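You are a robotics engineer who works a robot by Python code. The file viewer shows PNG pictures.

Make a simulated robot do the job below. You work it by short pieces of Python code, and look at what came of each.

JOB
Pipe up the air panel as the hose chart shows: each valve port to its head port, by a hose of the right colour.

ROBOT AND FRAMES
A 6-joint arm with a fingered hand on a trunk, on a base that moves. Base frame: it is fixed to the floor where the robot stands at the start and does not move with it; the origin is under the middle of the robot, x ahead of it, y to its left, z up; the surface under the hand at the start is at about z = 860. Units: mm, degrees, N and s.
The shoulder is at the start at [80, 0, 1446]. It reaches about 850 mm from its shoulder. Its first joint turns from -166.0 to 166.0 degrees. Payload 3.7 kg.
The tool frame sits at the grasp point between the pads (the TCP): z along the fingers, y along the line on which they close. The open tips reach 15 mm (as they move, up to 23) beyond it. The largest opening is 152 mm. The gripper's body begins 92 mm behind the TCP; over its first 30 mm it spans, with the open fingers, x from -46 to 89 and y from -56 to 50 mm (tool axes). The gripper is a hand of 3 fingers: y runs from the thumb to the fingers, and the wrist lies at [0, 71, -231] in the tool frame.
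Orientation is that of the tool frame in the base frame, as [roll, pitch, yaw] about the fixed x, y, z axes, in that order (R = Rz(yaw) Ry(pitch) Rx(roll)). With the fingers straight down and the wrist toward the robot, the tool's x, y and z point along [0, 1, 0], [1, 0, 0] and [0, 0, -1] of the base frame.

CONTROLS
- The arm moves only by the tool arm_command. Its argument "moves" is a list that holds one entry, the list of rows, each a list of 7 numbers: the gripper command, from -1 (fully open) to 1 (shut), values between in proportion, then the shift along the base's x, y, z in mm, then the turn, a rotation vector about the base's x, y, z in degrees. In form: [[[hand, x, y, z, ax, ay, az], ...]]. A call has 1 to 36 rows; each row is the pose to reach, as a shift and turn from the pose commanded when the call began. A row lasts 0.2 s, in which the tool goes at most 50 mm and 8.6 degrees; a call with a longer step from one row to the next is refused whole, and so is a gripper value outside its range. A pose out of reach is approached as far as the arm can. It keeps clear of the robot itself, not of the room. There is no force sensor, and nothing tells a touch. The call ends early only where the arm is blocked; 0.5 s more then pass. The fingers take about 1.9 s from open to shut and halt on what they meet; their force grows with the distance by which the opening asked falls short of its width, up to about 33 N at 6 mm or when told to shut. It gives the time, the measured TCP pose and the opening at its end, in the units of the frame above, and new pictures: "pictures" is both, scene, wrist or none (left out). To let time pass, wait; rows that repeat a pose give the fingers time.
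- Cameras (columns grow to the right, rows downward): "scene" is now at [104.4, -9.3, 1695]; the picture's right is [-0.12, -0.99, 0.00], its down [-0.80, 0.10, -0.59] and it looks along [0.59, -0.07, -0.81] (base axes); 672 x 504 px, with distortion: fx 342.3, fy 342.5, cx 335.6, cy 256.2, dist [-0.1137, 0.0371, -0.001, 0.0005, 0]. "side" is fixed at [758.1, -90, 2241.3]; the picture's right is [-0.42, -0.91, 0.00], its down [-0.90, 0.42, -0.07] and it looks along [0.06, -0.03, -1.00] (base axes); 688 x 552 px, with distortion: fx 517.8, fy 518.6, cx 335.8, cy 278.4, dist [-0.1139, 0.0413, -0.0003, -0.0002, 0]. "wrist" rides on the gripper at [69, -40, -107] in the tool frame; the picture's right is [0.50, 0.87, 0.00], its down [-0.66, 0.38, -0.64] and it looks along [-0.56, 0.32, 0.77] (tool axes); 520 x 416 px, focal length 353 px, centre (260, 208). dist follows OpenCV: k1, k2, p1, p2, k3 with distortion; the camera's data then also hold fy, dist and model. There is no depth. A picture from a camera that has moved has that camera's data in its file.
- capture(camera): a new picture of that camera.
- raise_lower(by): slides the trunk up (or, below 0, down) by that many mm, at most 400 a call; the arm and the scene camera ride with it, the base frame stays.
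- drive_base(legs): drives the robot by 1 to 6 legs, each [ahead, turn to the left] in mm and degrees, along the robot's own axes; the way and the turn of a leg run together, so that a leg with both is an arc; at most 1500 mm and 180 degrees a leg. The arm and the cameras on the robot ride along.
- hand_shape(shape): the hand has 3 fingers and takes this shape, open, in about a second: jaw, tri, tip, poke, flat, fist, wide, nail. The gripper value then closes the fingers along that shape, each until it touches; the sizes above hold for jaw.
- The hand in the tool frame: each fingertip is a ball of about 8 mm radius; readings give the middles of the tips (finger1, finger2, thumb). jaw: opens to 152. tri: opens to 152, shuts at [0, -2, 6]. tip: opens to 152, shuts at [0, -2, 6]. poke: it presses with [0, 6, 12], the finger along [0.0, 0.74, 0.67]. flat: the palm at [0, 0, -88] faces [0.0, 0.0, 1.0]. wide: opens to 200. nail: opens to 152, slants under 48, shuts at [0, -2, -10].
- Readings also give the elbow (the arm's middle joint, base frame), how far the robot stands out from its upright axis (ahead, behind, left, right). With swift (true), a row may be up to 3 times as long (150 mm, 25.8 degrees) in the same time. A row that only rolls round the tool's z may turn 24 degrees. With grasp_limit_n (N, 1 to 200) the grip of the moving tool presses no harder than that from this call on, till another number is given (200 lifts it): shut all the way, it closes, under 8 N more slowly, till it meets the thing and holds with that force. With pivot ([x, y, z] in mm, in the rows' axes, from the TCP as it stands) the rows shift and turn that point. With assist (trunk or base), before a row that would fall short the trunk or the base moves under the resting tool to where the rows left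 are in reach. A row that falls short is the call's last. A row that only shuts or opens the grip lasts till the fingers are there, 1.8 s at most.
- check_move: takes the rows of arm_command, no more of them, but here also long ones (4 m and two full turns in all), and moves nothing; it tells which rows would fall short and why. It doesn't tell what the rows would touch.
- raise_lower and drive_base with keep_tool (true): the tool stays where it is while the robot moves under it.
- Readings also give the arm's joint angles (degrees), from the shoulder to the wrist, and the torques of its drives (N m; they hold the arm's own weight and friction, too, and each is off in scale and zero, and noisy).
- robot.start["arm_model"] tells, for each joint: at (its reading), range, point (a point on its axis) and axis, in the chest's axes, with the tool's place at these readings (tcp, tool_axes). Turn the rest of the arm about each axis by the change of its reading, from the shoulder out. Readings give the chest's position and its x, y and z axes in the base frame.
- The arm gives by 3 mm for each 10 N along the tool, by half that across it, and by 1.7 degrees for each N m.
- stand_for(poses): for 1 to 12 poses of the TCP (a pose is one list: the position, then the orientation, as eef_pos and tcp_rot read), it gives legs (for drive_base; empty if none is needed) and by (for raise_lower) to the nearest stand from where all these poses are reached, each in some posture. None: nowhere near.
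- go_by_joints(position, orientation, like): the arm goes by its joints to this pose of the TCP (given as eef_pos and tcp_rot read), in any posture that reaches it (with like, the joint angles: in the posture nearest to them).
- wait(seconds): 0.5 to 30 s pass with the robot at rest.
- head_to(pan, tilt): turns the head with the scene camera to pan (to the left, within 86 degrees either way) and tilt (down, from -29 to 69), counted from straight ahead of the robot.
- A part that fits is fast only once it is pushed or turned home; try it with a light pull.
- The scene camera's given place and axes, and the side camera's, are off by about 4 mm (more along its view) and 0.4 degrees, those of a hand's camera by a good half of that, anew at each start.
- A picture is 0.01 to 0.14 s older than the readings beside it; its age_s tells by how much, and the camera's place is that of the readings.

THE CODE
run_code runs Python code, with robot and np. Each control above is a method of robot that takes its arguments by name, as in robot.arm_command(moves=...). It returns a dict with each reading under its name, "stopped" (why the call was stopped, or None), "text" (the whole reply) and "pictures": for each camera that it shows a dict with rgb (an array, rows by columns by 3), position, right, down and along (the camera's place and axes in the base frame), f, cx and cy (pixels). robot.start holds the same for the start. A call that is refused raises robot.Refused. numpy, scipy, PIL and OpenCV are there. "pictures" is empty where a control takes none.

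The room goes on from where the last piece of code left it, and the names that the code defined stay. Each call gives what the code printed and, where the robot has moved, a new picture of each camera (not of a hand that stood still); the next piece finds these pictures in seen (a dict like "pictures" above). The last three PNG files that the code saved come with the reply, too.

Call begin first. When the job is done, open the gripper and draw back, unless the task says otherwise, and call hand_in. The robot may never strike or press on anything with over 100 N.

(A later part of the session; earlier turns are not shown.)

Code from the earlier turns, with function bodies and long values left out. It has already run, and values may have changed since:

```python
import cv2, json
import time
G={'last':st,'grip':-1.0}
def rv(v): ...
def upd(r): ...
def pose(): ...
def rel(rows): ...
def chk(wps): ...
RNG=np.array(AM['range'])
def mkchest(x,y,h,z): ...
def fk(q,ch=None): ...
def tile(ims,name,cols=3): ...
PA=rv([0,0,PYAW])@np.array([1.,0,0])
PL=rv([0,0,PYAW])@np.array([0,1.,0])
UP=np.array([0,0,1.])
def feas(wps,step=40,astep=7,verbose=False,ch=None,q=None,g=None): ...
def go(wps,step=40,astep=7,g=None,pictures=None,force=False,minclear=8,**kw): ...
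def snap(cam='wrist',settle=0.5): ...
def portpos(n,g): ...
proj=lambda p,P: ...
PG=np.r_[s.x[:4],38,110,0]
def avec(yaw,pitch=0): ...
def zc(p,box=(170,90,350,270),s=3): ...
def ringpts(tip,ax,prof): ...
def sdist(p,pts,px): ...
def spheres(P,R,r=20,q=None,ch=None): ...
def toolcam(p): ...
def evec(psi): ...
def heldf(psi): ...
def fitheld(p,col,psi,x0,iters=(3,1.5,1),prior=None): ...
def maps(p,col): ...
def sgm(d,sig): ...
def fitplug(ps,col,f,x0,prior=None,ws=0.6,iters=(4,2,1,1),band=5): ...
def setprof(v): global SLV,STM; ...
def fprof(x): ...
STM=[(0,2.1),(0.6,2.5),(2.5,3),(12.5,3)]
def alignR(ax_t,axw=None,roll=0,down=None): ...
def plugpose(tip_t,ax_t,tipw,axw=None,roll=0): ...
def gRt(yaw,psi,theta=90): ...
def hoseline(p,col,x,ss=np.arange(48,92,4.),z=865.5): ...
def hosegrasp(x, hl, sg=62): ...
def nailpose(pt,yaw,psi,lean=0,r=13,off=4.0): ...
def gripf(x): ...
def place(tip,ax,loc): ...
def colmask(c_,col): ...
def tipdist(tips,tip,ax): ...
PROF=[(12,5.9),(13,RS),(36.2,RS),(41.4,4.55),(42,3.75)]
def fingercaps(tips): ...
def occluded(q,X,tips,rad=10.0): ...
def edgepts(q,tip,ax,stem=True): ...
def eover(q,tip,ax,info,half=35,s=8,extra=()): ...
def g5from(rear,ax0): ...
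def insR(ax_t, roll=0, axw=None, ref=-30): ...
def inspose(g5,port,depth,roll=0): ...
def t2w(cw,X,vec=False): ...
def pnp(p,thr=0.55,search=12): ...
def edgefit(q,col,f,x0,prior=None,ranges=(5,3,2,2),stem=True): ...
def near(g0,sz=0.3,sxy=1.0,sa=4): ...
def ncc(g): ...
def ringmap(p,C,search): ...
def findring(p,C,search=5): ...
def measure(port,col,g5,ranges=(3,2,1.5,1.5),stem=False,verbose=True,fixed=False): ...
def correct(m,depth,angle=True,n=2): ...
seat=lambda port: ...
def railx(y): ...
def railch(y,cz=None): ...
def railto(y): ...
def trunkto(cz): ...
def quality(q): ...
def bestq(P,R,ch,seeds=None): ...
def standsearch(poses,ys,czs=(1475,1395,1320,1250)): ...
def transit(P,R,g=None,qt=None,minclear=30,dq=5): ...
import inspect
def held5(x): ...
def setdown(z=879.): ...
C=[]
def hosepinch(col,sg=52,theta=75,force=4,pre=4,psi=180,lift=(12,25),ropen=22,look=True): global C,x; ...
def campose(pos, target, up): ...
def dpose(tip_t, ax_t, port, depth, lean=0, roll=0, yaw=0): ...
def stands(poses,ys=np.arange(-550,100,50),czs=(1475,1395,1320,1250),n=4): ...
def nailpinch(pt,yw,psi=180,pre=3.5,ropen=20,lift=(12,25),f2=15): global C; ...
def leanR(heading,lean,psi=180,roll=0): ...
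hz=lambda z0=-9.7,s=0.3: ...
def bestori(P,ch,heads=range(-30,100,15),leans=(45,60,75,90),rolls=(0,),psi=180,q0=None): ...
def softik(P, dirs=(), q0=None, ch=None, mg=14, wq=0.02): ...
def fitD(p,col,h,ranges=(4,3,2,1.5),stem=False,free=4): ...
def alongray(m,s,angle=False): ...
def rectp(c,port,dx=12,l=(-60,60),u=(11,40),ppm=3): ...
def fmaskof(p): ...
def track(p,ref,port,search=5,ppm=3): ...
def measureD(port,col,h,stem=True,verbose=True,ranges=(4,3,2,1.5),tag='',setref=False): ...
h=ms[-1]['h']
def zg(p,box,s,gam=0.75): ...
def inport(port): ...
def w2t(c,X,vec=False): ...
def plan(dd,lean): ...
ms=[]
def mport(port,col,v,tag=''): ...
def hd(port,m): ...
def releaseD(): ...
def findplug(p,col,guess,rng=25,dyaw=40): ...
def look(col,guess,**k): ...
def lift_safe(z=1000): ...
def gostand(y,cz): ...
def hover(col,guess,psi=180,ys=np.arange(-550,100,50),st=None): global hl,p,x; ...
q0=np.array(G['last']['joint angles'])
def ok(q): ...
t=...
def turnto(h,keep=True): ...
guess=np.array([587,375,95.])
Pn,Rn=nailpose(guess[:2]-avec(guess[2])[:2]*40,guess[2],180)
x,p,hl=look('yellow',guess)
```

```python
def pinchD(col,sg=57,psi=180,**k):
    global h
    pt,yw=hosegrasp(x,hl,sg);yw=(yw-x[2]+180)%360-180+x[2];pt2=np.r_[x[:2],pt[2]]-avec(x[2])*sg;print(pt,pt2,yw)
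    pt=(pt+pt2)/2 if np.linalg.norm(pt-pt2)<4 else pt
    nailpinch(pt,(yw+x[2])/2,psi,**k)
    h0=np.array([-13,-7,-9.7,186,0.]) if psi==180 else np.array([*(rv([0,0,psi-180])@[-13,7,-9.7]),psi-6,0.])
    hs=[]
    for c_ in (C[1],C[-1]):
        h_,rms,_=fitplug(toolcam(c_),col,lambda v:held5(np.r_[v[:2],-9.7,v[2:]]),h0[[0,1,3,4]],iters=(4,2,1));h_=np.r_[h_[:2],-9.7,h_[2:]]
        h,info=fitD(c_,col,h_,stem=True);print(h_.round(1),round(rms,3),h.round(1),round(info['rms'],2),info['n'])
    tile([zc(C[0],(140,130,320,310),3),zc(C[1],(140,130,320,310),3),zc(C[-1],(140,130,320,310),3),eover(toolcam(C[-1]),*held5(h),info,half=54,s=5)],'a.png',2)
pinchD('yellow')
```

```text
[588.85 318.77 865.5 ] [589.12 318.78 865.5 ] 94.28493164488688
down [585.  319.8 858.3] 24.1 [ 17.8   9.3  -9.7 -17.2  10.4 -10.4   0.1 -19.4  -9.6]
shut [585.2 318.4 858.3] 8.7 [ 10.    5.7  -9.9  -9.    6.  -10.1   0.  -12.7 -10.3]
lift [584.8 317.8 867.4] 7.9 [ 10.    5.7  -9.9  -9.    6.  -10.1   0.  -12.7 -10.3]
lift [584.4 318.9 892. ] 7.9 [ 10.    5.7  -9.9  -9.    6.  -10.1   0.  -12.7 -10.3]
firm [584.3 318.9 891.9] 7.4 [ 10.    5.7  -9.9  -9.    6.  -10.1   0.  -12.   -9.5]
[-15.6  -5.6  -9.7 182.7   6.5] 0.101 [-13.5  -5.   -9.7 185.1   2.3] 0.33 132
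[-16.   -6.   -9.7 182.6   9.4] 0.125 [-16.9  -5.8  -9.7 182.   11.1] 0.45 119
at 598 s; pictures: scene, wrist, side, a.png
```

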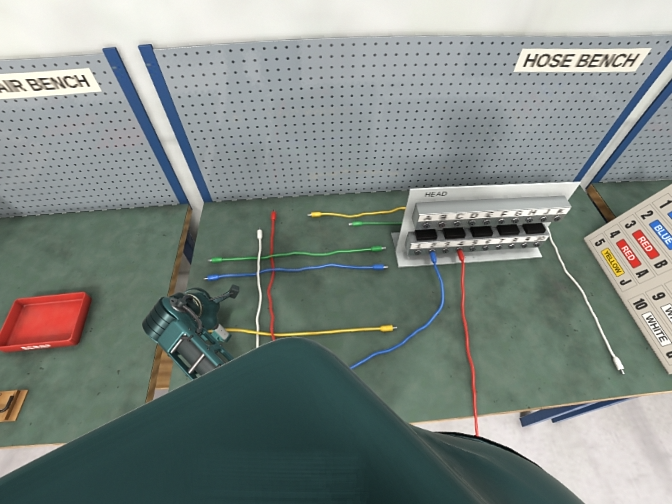

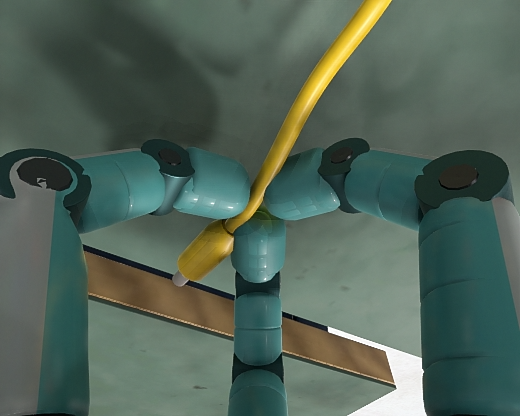

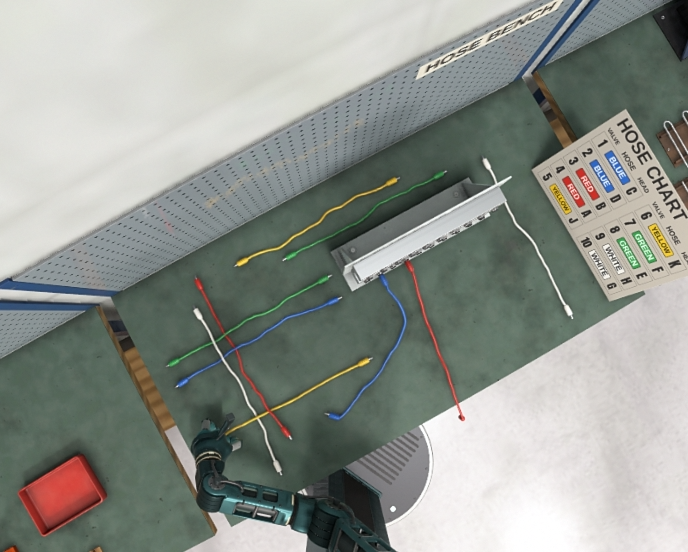

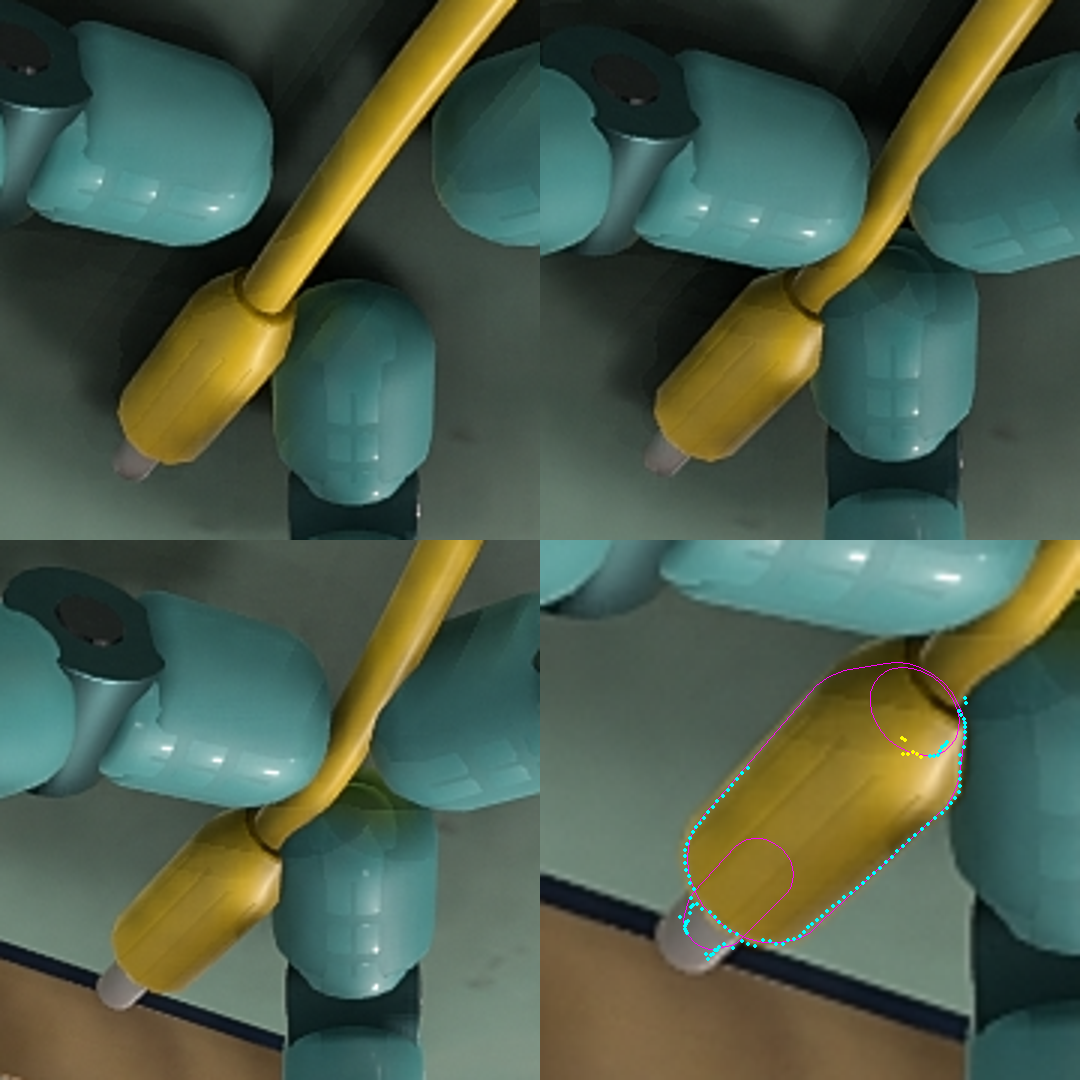

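```python
def escore(q,f,x,info):
    tip,ax=f(x);sc=0
    T=info['T'];d=np.minimum(np.minimum(np.abs(sdist(q,ringpts(tip,ax,PROF),T)),np.abs(sdist(q,ringpts(tip,ax,STM),T))),np.abs(sdist(q,ringpts(tip,ax,[PROF[-1]]),T)))
    return float((info['w']**2*np.exp(-(d/0.6)**2)).sum())
def fitD2(p,col,h,stem=True,verbose=False):
    out=[];sg_=1 if abs((h[3]-180+180)%360-180)<30 else -1
    for dx,el in ((0,0),(0,-4),(0,4),(2,0),(-2,0),(2,-4),(-2,4)):
        h0=np.array(h,float);h0[:2]+=evec(h[3])[:2]*-dx;h0[4]+=el
        try: hn,info=fitD(p,col,h0,stem=stem,ranges=(4,3,2,1.5))
        except Exception: continue
        out.append((escore(toolcam(p),held5,hn,info),hn,info))
        if verbose: print(round(out[-1][0],1),hn.round(1))
    b=max(out,key=lambda o:o[0]);return b[1],b[2]
t0=time.time();h,info=fitD2(C[-1],'yellow',[-13,-6,-9.7,185,2],verbose=True);print(time.time()-t0)
tile([eover(toolcam(C[-1]),*held5(h),info,half=54,s=5)],'a.png',1)
```

```text
52.2 [-12.5  -5.3  -9.7 186.6   2.4]
52.3 [-12.5  -5.3  -9.7 186.6   2.4]
54.6 [-12.6  -5.1  -9.7 187.4   2.9]
57.5 [-11.5  -5.2  -9.7 187.1   1.3]
48.3 [-15.9  -5.7  -9.7 185.2   6.3]
57.5 [-11.5  -5.2  -9.7 187.1   1.3]
52.9 [-13.4  -5.2  -9.7 186.9   3.9]
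1.8228893280029297
at 598 s; pictures: a.png
```

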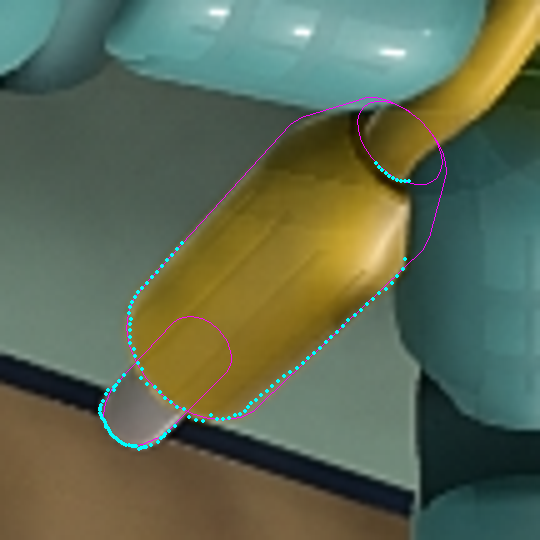

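```python
trunkto(1475)
W=[([590,240,1060],leanR(92,25)),([600,120,1200],leanR(90,55)),([600,30,1350],leanR(90,88))]
print(feas(W,30,7));go(W,step=30,astep=7)
turnto(-86.5);print(pose()[0],G['last']['joint angles'])
tip_t,ax_t=held5(h)
I_=[dpose(tip_t,ax_t,'5',d_,l_,0) for d_,l_ in ((-40,0),(0,0),(14,20))];print(stands(I_,n=8))
```

```text
{'margin': 19.9, 'err': 0.0, 'maxjump': 12.7, 'q': array([ -29.77,   22.76,    0.  ,  118.85,   81.98,  -85.63, -129.24]), 'clear': (134.0, 'table', 'f1tip')}
[ 597.6   29.7 1351.6] [-59.6, 25.9, 0.0, 113.5, 79.0, -82.7, -131.3]
[(27.7, -50, 1320, [-69.0, 42.0, 0.0, 67.0, -34.0, -87.0, -122.0]), (27.5, -150, 1395, [-80.0, 35.0, 0.0, 65.0, -38.0, -86.0, -108.0]), (24.8, -200, 1395, [-86.0, 33.0, 0.0, 67.0, -39.0, -90.0, -104.0]), (24.0, 0, 1250, [-64.0, 50.0, 0.0, 67.0, -32.0, -91.0, -131.0]), (23.3, -100, 1395, [-75.0, 37.0, 0.0, 60.0, -37.0, -81.0, -111.0]), (22.4, -100, 1320, [-75.0, 39.0, 0.0, 73.0, -36.0, -93.0, -120.0]), (21.5, 0, 1320, [-64.0, 46.0, 0.0, 59.0, -33.0, -81.0, -124.0]), (21.0, -250, 1395, [-92.0, 33.0, 0.0, 67.0, -40.0, -94.0, -100.0])]
at 608 s; pictures: scene, wrist, side
```

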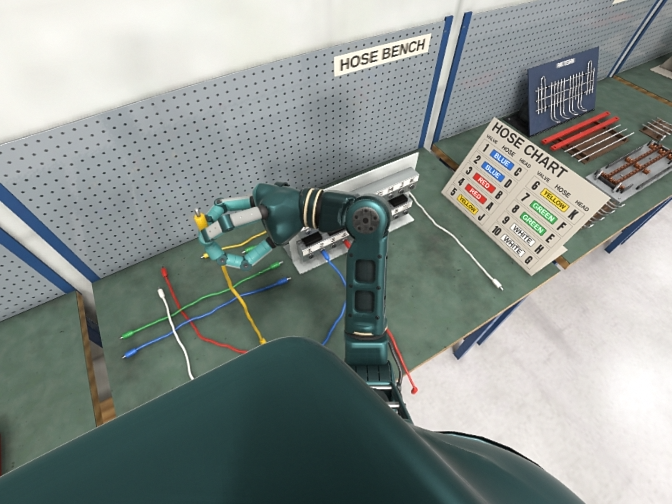

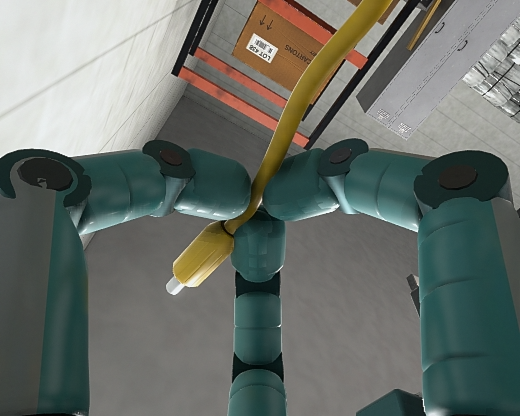

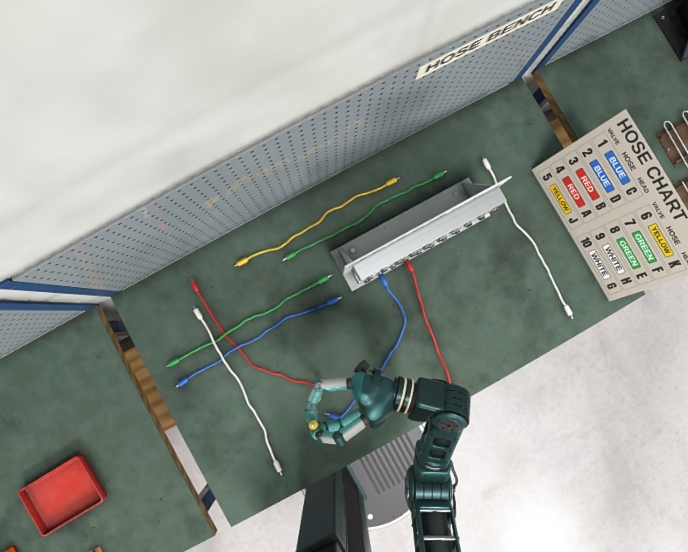

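```python
go([([600,-60,1365],None)],step=20);p1=snap('side',1);p2=snap('scene',0)
tile([zc(p1,(240,300,440,480),4),zc(p2,(170,220,370,400),4)],'a.png',2)
```

```text
at 612 s; pictures: scene, wrist, side, a.png
```

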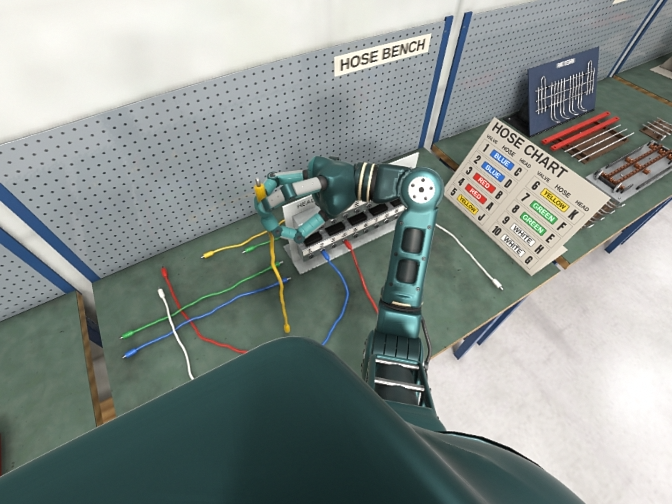

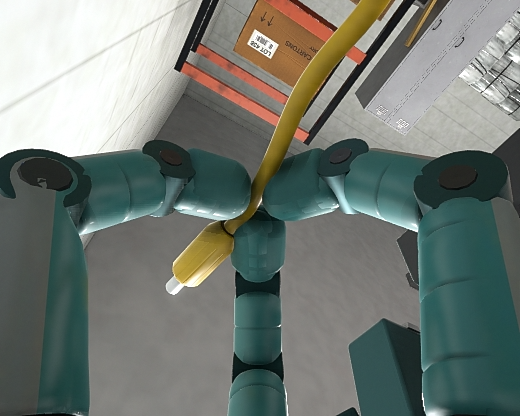

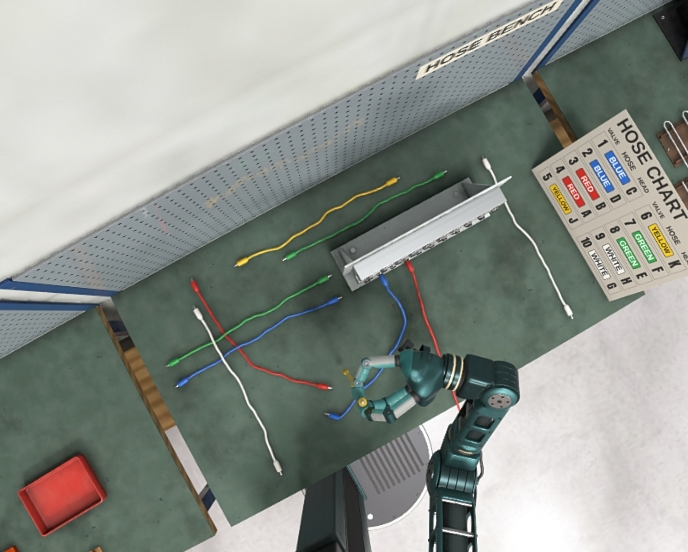

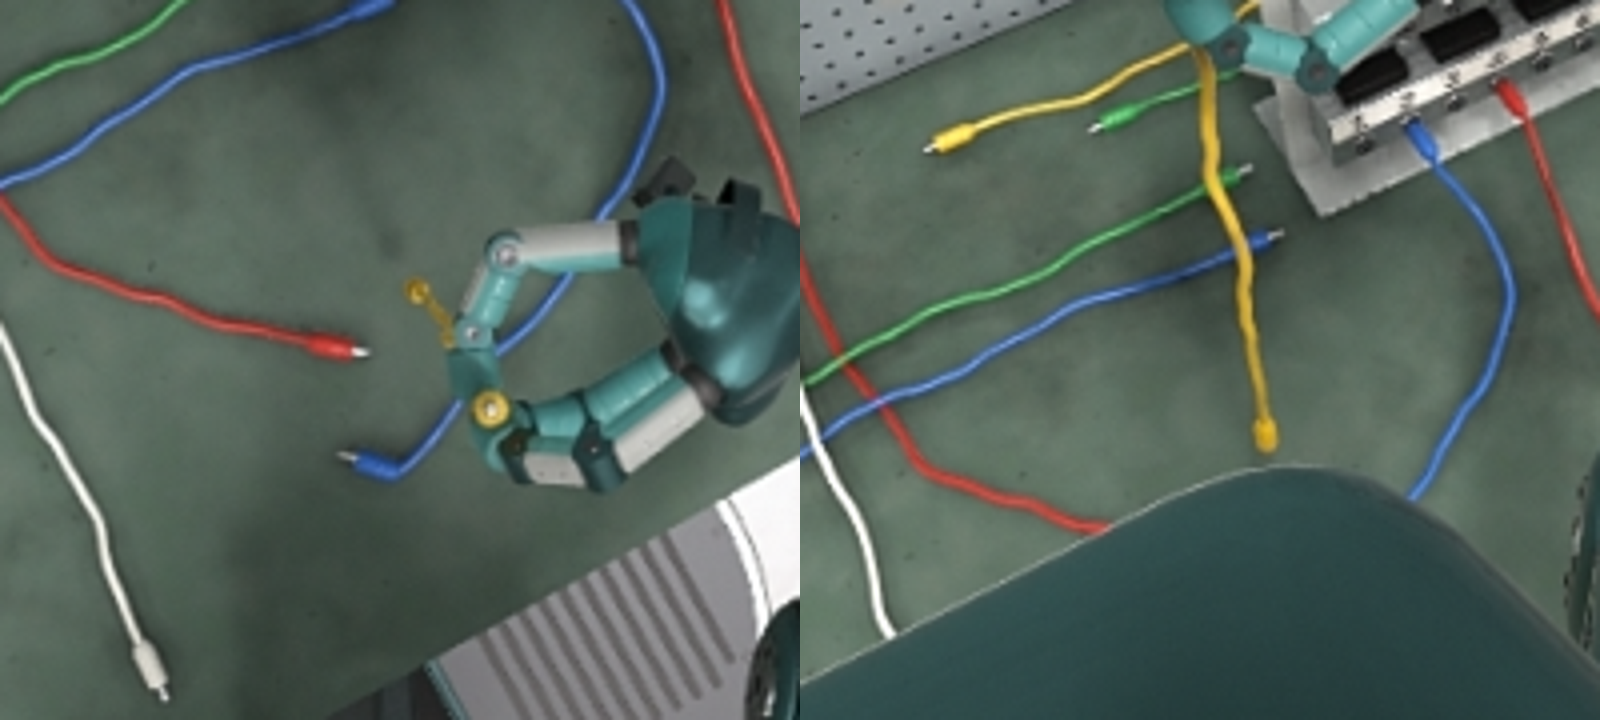

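```python
def onaxis(port,xx,z,l=0):
    po=portpos(port,PG);p_=po+PA*(xx-po[0])/PA[0]+PL*l;p_[2]=z;return p_
def laypath(port,tip_t,ax_t,x0=450):
    Pd,Rd=dpose(tip_t,ax_t,port,-50,0)
    return [(onaxis(port,x0,1345),leanR(105,90)),(onaxis(port,x0,1305),leanR(105,90)),(onaxis(port,560,1275),leanR(70,85)),(onaxis(port,700,1200),leanR(20,68)),(onaxis(port,715,1100),leanR(4,52)),
            (onaxis(port,700,1000),leanR(4,32)),(Pd+[0,0,8],Rd)]
railto(-200)
W=laypath('5',tip_t,ax_t)
for k in range(1,len(W)+1): print(feas(W[:k],30,7))
```

```text
{'margin': 3.9, 'err': 0.0, 'maxjump': 4.1, 'q': array([ -32.  ,   28.16,    0.  ,  105.33,  111.31, -111.06, -132.56]), 'clear': (262.7, 'plate', 'cam')}
{'margin': 1.4, 'err': 0.0, 'maxjump': 4.1, 'q': array([ -31.99,   24.61,    0.  ,  101.53,  108.47, -113.56, -140.03]), 'clear': (262.7, 'plate', 'cam')}
{'margin': 1.4, 'err': 0.0, 'maxjump': 5.1, 'q': array([ -33.85,   14.93,    0.  ,  115.  ,   82.3 ,  -86.86, -142.9 ]), 'clear': (247.7, 'table', 'elbow')}
{'margin': 1.4, 'err': 0.0, 'maxjump': 15.1, 'q': array([-69.87,   4.62,   0.  , 127.29,  -6.1 , -58.76, -99.9 ]), 'clear': (172.5, 'headblk', 'f1')}
{'margin': 1.4, 'err': 0.0, 'maxjump': 15.1, 'q': array([-83.87,   7.44,   0.  , 112.62, -37.32, -69.6 , -80.24]), 'clear': (104.5, 'headblk', 'f2')}
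{'margin': 1.4, 'err': 0.0, 'maxjump': 15.1, 'q': array([-84.68,  12.35,   0.  ,  95.38, -38.19, -75.51, -85.19]), 'clear': (83.6, 'headblk', 'f2')}
{'margin': 1.4, 'err': 0.0, 'maxjump': 15.1, 'q': array([-86.4 ,  32.73,   0.  ,  52.45, -40.14, -78.35, -94.43]), 'clear': (60.5, 'valveblk', 'f2')}
at 616 s; pictures: scene, wrist, side
```

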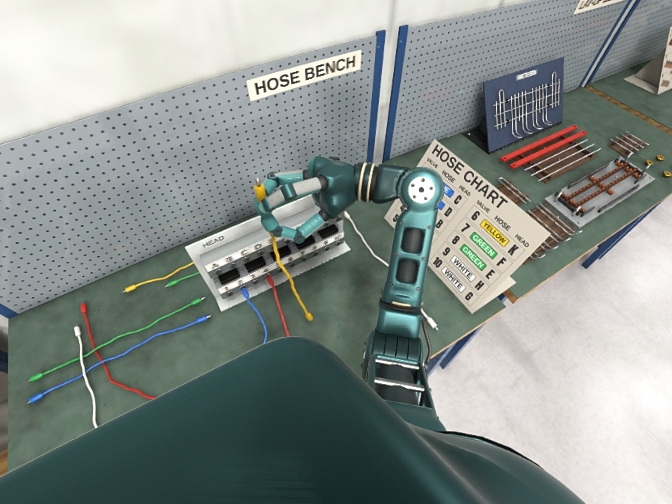

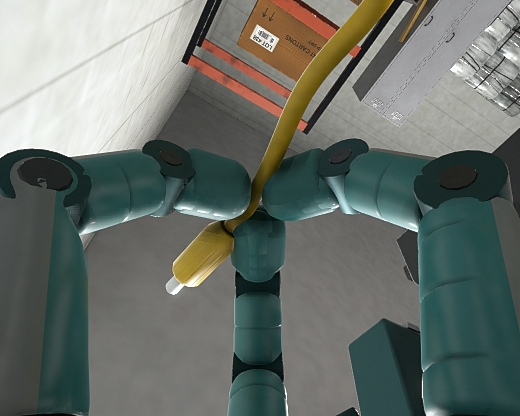

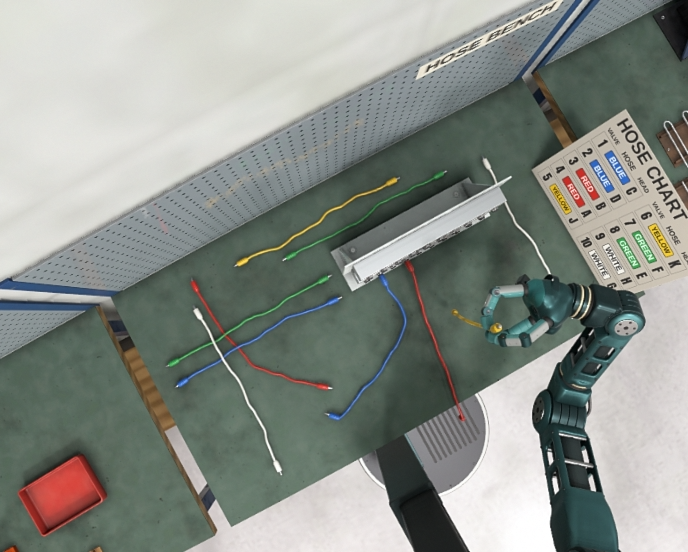

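```python
W[0]=(onaxis('5',455,1345),leanR(98,90));W[1]=(onaxis('5',455,1300),leanR(98,90))
go(W[:1],step=20,astep=6);upd(robot.wait(seconds=1));go(W[1:4],step=25,astep=6);p1=snap('side')
go(W[4:],step=25,astep=5)
upd(robot.raise_lower(by=-80.,keep_tool=True))
p2=snap('side');print(pose()[0],G['last']['joint angles'])
tile([zc(p_,(330,230,570,470),3) for p_ in (p1,p2)],'a.png',2)
```

```text
[ 696.3 -353.1  921.1] [-86.0, 31.8, 0.0, 71.3, -39.0, -92.2, -106.2]
at 633 s; pictures: scene, wrist, side, a.png
```

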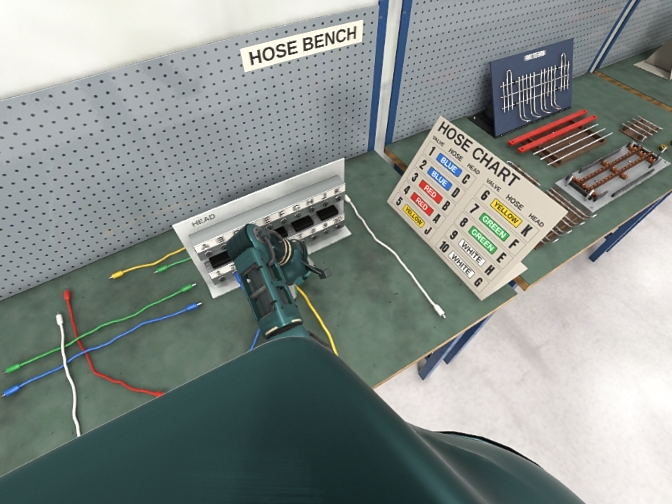

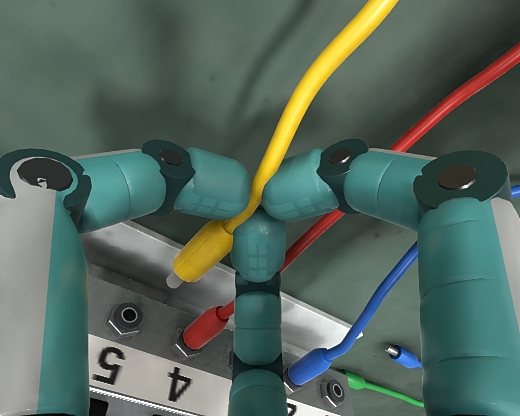

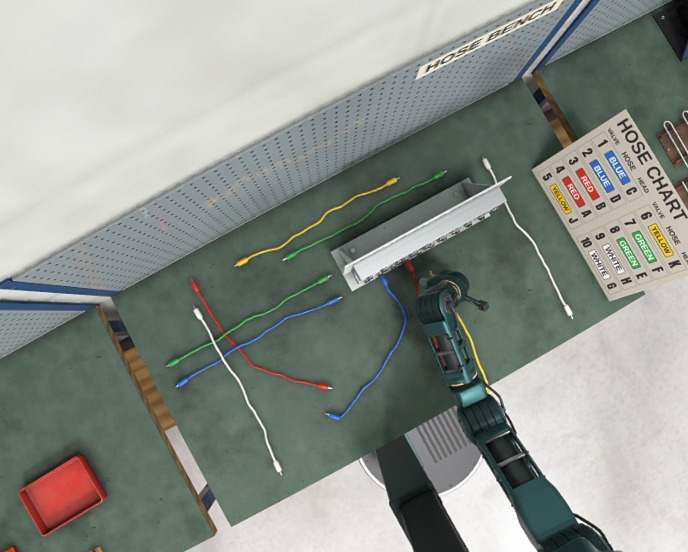

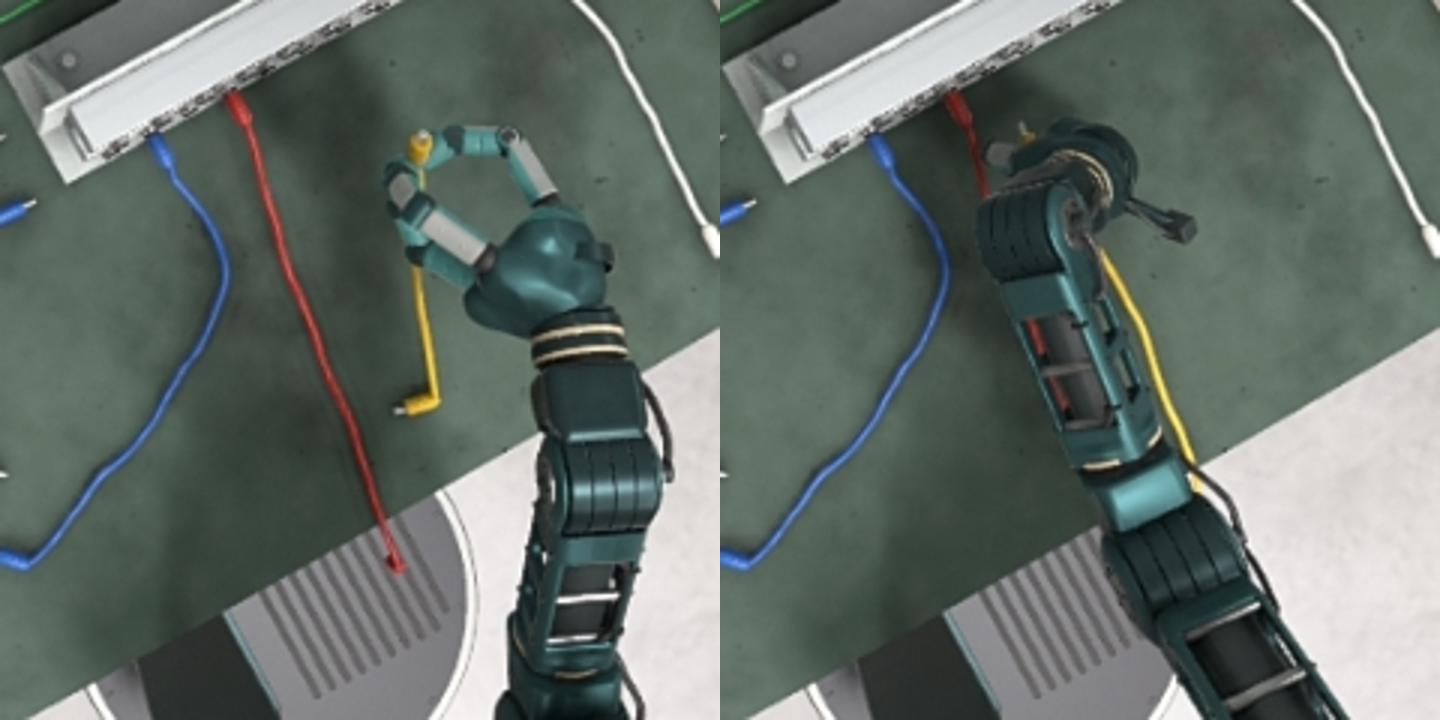

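```python
def frontshift(p0,p,col,h):
    tip_t,ax_t=held5(h);u,v=proj(toolcam(p0),tip_t-ax_t*15)[0];u,v=int(round(u)),int(round(v))
    A=maps(p0,col)[0].astype(np.float32);B=maps(p,col)[0].astype(np.float32);A=np.clip(A*2-.4,0,1);B=np.clip(B*2-.4,0,1);w=17;n=8
    r=cv2.matchTemplate(B[v-w-n:v+w+n+1,u-w-n:u+w+n+1],A[v-w:v+w+1,u-w:u+w+1],cv2.TM_SQDIFF);j,i=np.unravel_index(r[1:-1,1:-1].argmin(),(2*n-1,2*n-1));j+=1;i+=1
    sub=lambda a_,b_,c_:(a_-c_)/(2*(a_-2*b_+c_))
    return np.array([i-n+sub(*r[j,i-1:i+2]),j-n+sub(*r[j-1:j+2,i])])
def measureD(port,col,h,fit=True,verbose=True,tag='',setref=False,p0=None):
    p=snap();info=None;hn=h
    if fit: hn,info=fitD2(p,col,h,stem=fit!='nostem')
    tip_t,ax_t=held5(hn)
    if setref:
        cw,names,d,rms=pnp(p);G['fmask']=fmaskof(p)
        G['ref']=cw if port in names else None
    else: cw,d,names,_=track(p,G['ref'],port);names=round(names,2)
    tip=t2w(cw,tip_t);ax=t2w(cw,ax_t,True);po=portpos(port,PG);e_=tip-po
    if setref and len(names)>=1: G['off']=G['off']*0.5+0.5*d[:3]
    rd=tip-cw['position'];rd/=np.linalg.norm(rd)
    m=dict(p=p,cw=cw,h=hn,tip=tip,ax=ax,e=np.array([e_@PA,e_@PL,e_[2]]),ang=np.degrees([np.arcsin(ax@PL),np.arcsin(ax[2])]),info=info,names=names,tip_t=tip_t,d=d,rd=rd,s=e_@rd,perp=e_-rd*(e_@rd),port=port)
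    m['sh']=frontshift(p0,p,col,hn) if p0 is not None else np.zeros(2)
    an=np.linspace(0,2*np.pi,30);ring=po+3.9*(np.outer(np.cos(an),PL)+np.outer(np.sin(an),UP))
    m['im']=eover(cw,tip,ax,info,half=55,s=3,extra=[ring])
    if verbose: print(tag,'dlu',m['e'].round(1),'s',round(m['s'],1),'perp',m['perp'].round(1),'ang',m['ang'].round(1),'h',hn.round(1) if fit else '','sh',m['sh'].round(1),names,d[:3].round(1),'tq6',G['last']['joint torques'][5])
    return m
def approachD(port,col):
    global h,ms
    ms=[measureD(port,col,h,fit='nostem',setref=True)];h=ms[-1]['h']
    correct(ms[-1],-21);ms.append(measureD(port,col,h,fit='nostem',setref=True));assert G['ref'] is not None,'no ring'
    alongray(ms[-1],-13,True);ms.append(measureD(port,col,h));h=ms[-1]['h'];p0=ms[-1]['p'];G['tq0']=G['last']['joint torques'][5]
    s_=-8
    for k in range(12):
        alongray(ms[-1],s_);m=measureD(port,col,h,fit=False,p0=p0);ms.append(m)
        if np.linalg.norm(m['sh'])>1.3 or s_>6: break
        if np.linalg.norm(m['perp'])<1.0 or s_>-4: s_+=3 if s_<-6 else 2
    tile([m['im'] for m in ms[1:3]+ms[-3:]]+[zg(ms[-1]['p'],(145,215,245,315),3)],'a.png',3)
approachD('5','yellow')
```

```text
dlu [-47.1   2.5   5.7] s -38.4 perp [-18.8  11.9 -17. ] ang [ 0.5 -3.6] h [-15.3  -6.2  -9.7 186.4   4.8] sh [0. 0.] ['1', '5'] [-1.   4.  -1.2] tq6 0.53
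 dlu [-20.3   0.4  -0.2] s -16.0 perp [-7.8  4.2 -8.8] ang [ 0.4 -0.6] h [-15.9  -6.2  -9.7 185.9   5.6] sh [0. 0.] ['1', '5'] [ 0.2  3.4 -0. ] tq6 0.46
 dlu [-14.   -6.3  11.6] s -19.1 perp [ 1.5 -1.3  1.5] ang [-3.7  6.3] h [-12.6  -5.8  -9.7 189.5  -0.8] sh [0. 0.] 0.93 [-0.1  2.4 -0.1] tq6 0.58
 dlu [-7.1 -2.6  4.3] s -8.7 perp [-0.  -0.3 -0.2] ang [-3.7  6.3] h  sh [ 0.2 -0.1] 0.92 [-0.2  4.4  0.3] tq6 0.47
 dlu [-3.1 -0.7  1.8] s -3.6 perp [-0.2  0.2 -0.1] ang [-3.6  6.4] h  sh [ 0.1 -0.1] 0.95 [-0.2  4.1 -0.5] tq6 0.46
 dlu [-3.1 -0.7  1.7] s -3.6 perp [-0.2  0.3 -0.2] ang [-3.6  6.4] h  sh [ 0.1 -0.1] 0.94 [-0.2  4.1 -0.5] tq6 0.51
 dlu [-0.2 -0.8  0.9] s -0.8 perp [ 0.5 -0.6  0.5] ang [-3.7  6.4] h  sh [-0.   0.8] 0.95 [-0.1  2.6 -0.5] tq6 0.55
 dlu [ 0.3  0.  -0.3] s 0.4 perp [-0.  -0.1 -0.1] ang [-3.9  6.5] h  sh [-2.  -0.5] 0.95 [-0.2  3.5 -0.8] tq6 0.5
at 643 s; pictures: scene, wrist, side, a.png
```

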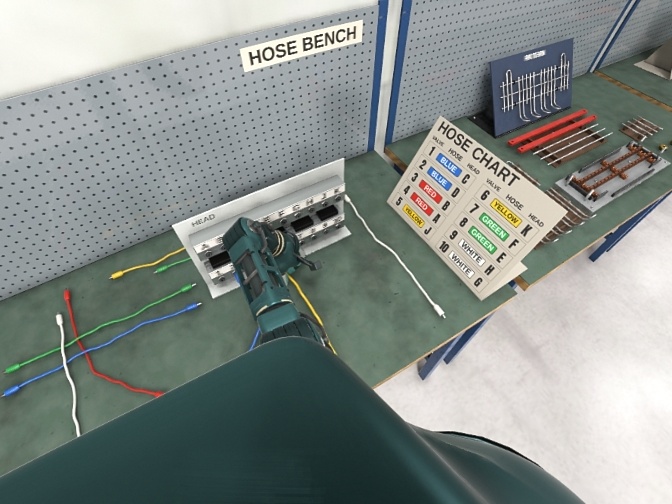

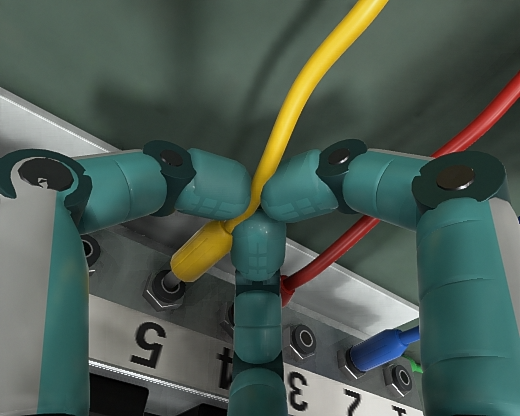

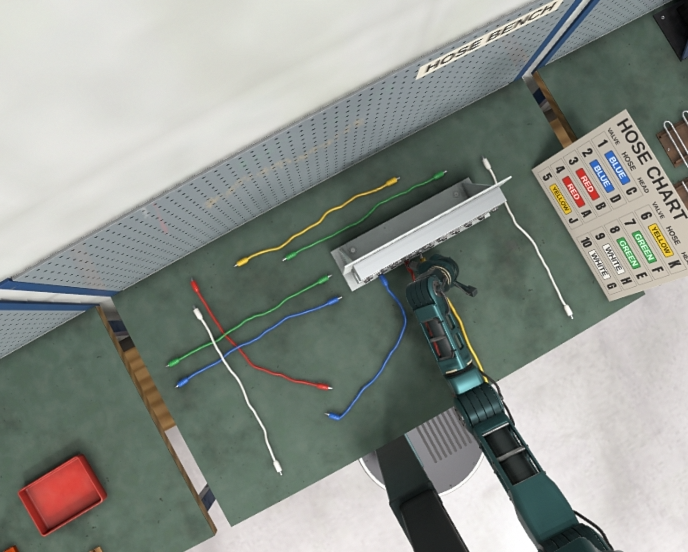

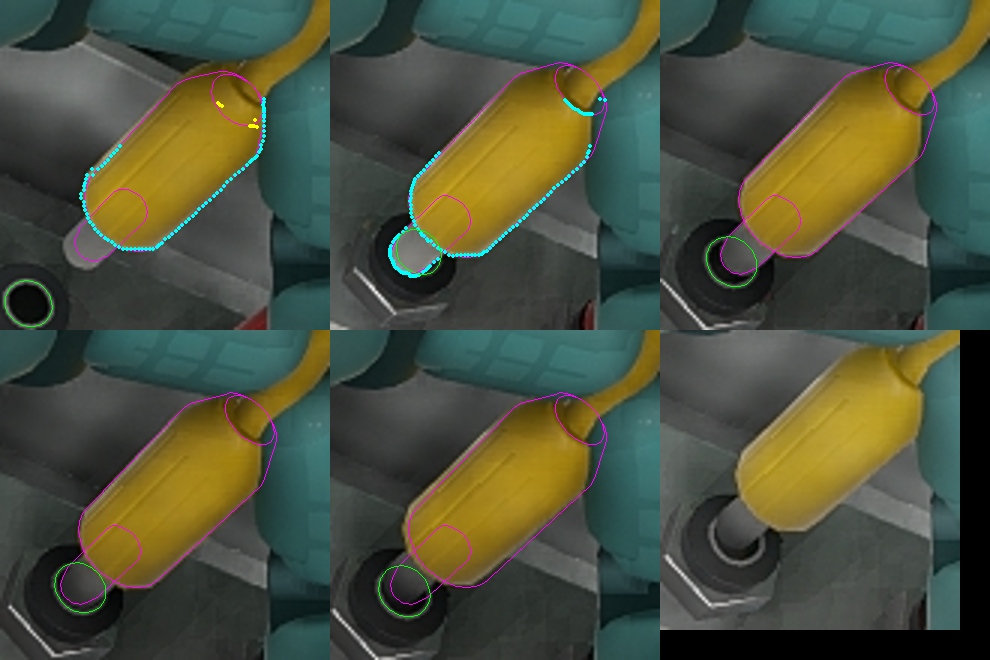

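```python
tile([zg(m['p'],(145,255,205,315),9,0.6) for m in ms[-4:]],'a.png',2)
```

```text
at 643 s; pictures: a.png
```

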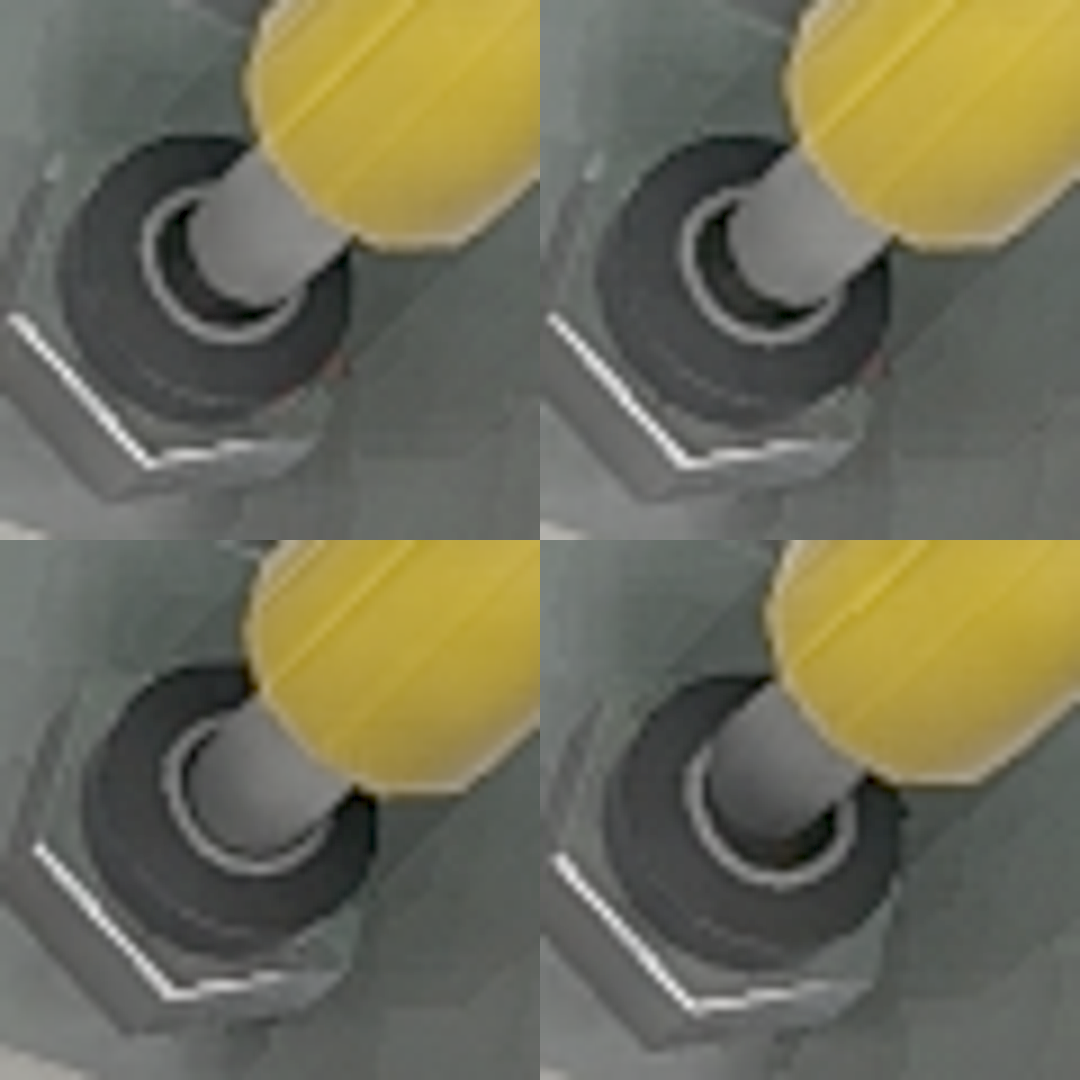

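```python
def engage(port,col,s0=-9,angle=True):
    global h,ms
    alongray(ms[-1],s0);m=measureD(port,col,h,fit=False,p0=G.get('p0'))
    alongray(m,s0,angle);ms=[measureD(port,col,h)];h=ms[-1]['h'];p0=G['p0']=ms[-1]['p'];G['tq0']=G['last']['joint torques'][5]
    s_=-6
    for k in range(14):
        alongray(ms[-1],s_);m=measureD(port,col,h,fit=False,p0=p0);ms.append(m)
        if np.linalg.norm(m['sh'])>1.3 or s_>6: break
        if np.linalg.norm(m['perp'])<0.8 or s_>-2: s_=max(s_+2,min(m['s']+1.5,s_+4))
    tile([ms[0]['im']]+[zg(m['p'],(145,255,205,315),6,0.6) for m in ms[-5:]],'a.png',3)
G['p0']=ms[2]['p']
engage('5','yellow')
```

```text
dlu [-7.  -1.8  4.4] s -8.4 perp [-0.2  0.3 -0. ] ang [-3.6  6.4] h  sh [-1.9 -0.2] 0.93 [-0.1  3.2  0. ] tq6 0.52
 dlu [-6.8 -2.6  6. ] s -9.4 perp [0.2 0.3 0.3] ang [-0.5  1.5] h [-12.4  -6.4  -9.7 190.1  -2. ] sh [0. 0.] 0.85 [-0.2  4.1  0.3] tq6 0.49
 dlu [-5.9 -3.   3.6] s -7.5 perp [-0.4 -0.8 -0.9] ang [-0.4  1.5] h  sh [0.1 0. ] 0.84 [-0.1  2.3 -0.1] tq6 0.47
 dlu [-3.7 -1.9  3.2] s -5.2 perp [ 0.2 -0.3 -0. ] ang [-0.6  1.4] h  sh [ 0. -0.] 0.83 [-0.1  2.8 -0. ] tq6 0.36
 dlu [-3.8 -1.5  3.4] s -5.2 perp [0.1 0.1 0.2] ang [-0.5  1.4] h  sh [ 0.  -0.1] 0.82 [-0.2  3.4  0.3] tq6 0.4
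 dlu [-0.3  0.2  0.6] s -0.6 perp [0.1 0.3 0.3] ang [-0.5  1.5] h  sh [-0. -0.] 0.84 [-0.   1.6  0.5] tq6 0.55
 dlu [ 0.3 -0.3 -0.6] s 0.5 perp [-0.  -0.4 -0.3] ang [-0.6  1.4] h  sh [-0.2 -0.3] 0.81 [-0.2  3.2  0.6] tq6 0.35
 dlu [ 1.9 -0.2 -1.5] s 2.3 perp [ 0.3 -0.9 -0.2] ang [-0.5  1.6] h  sh [-0.7  2.8] 0.82 [-0.1  1.7  1.5] tq6 0.64
at 654 s; pictures: scene, wrist, side, a.png
```

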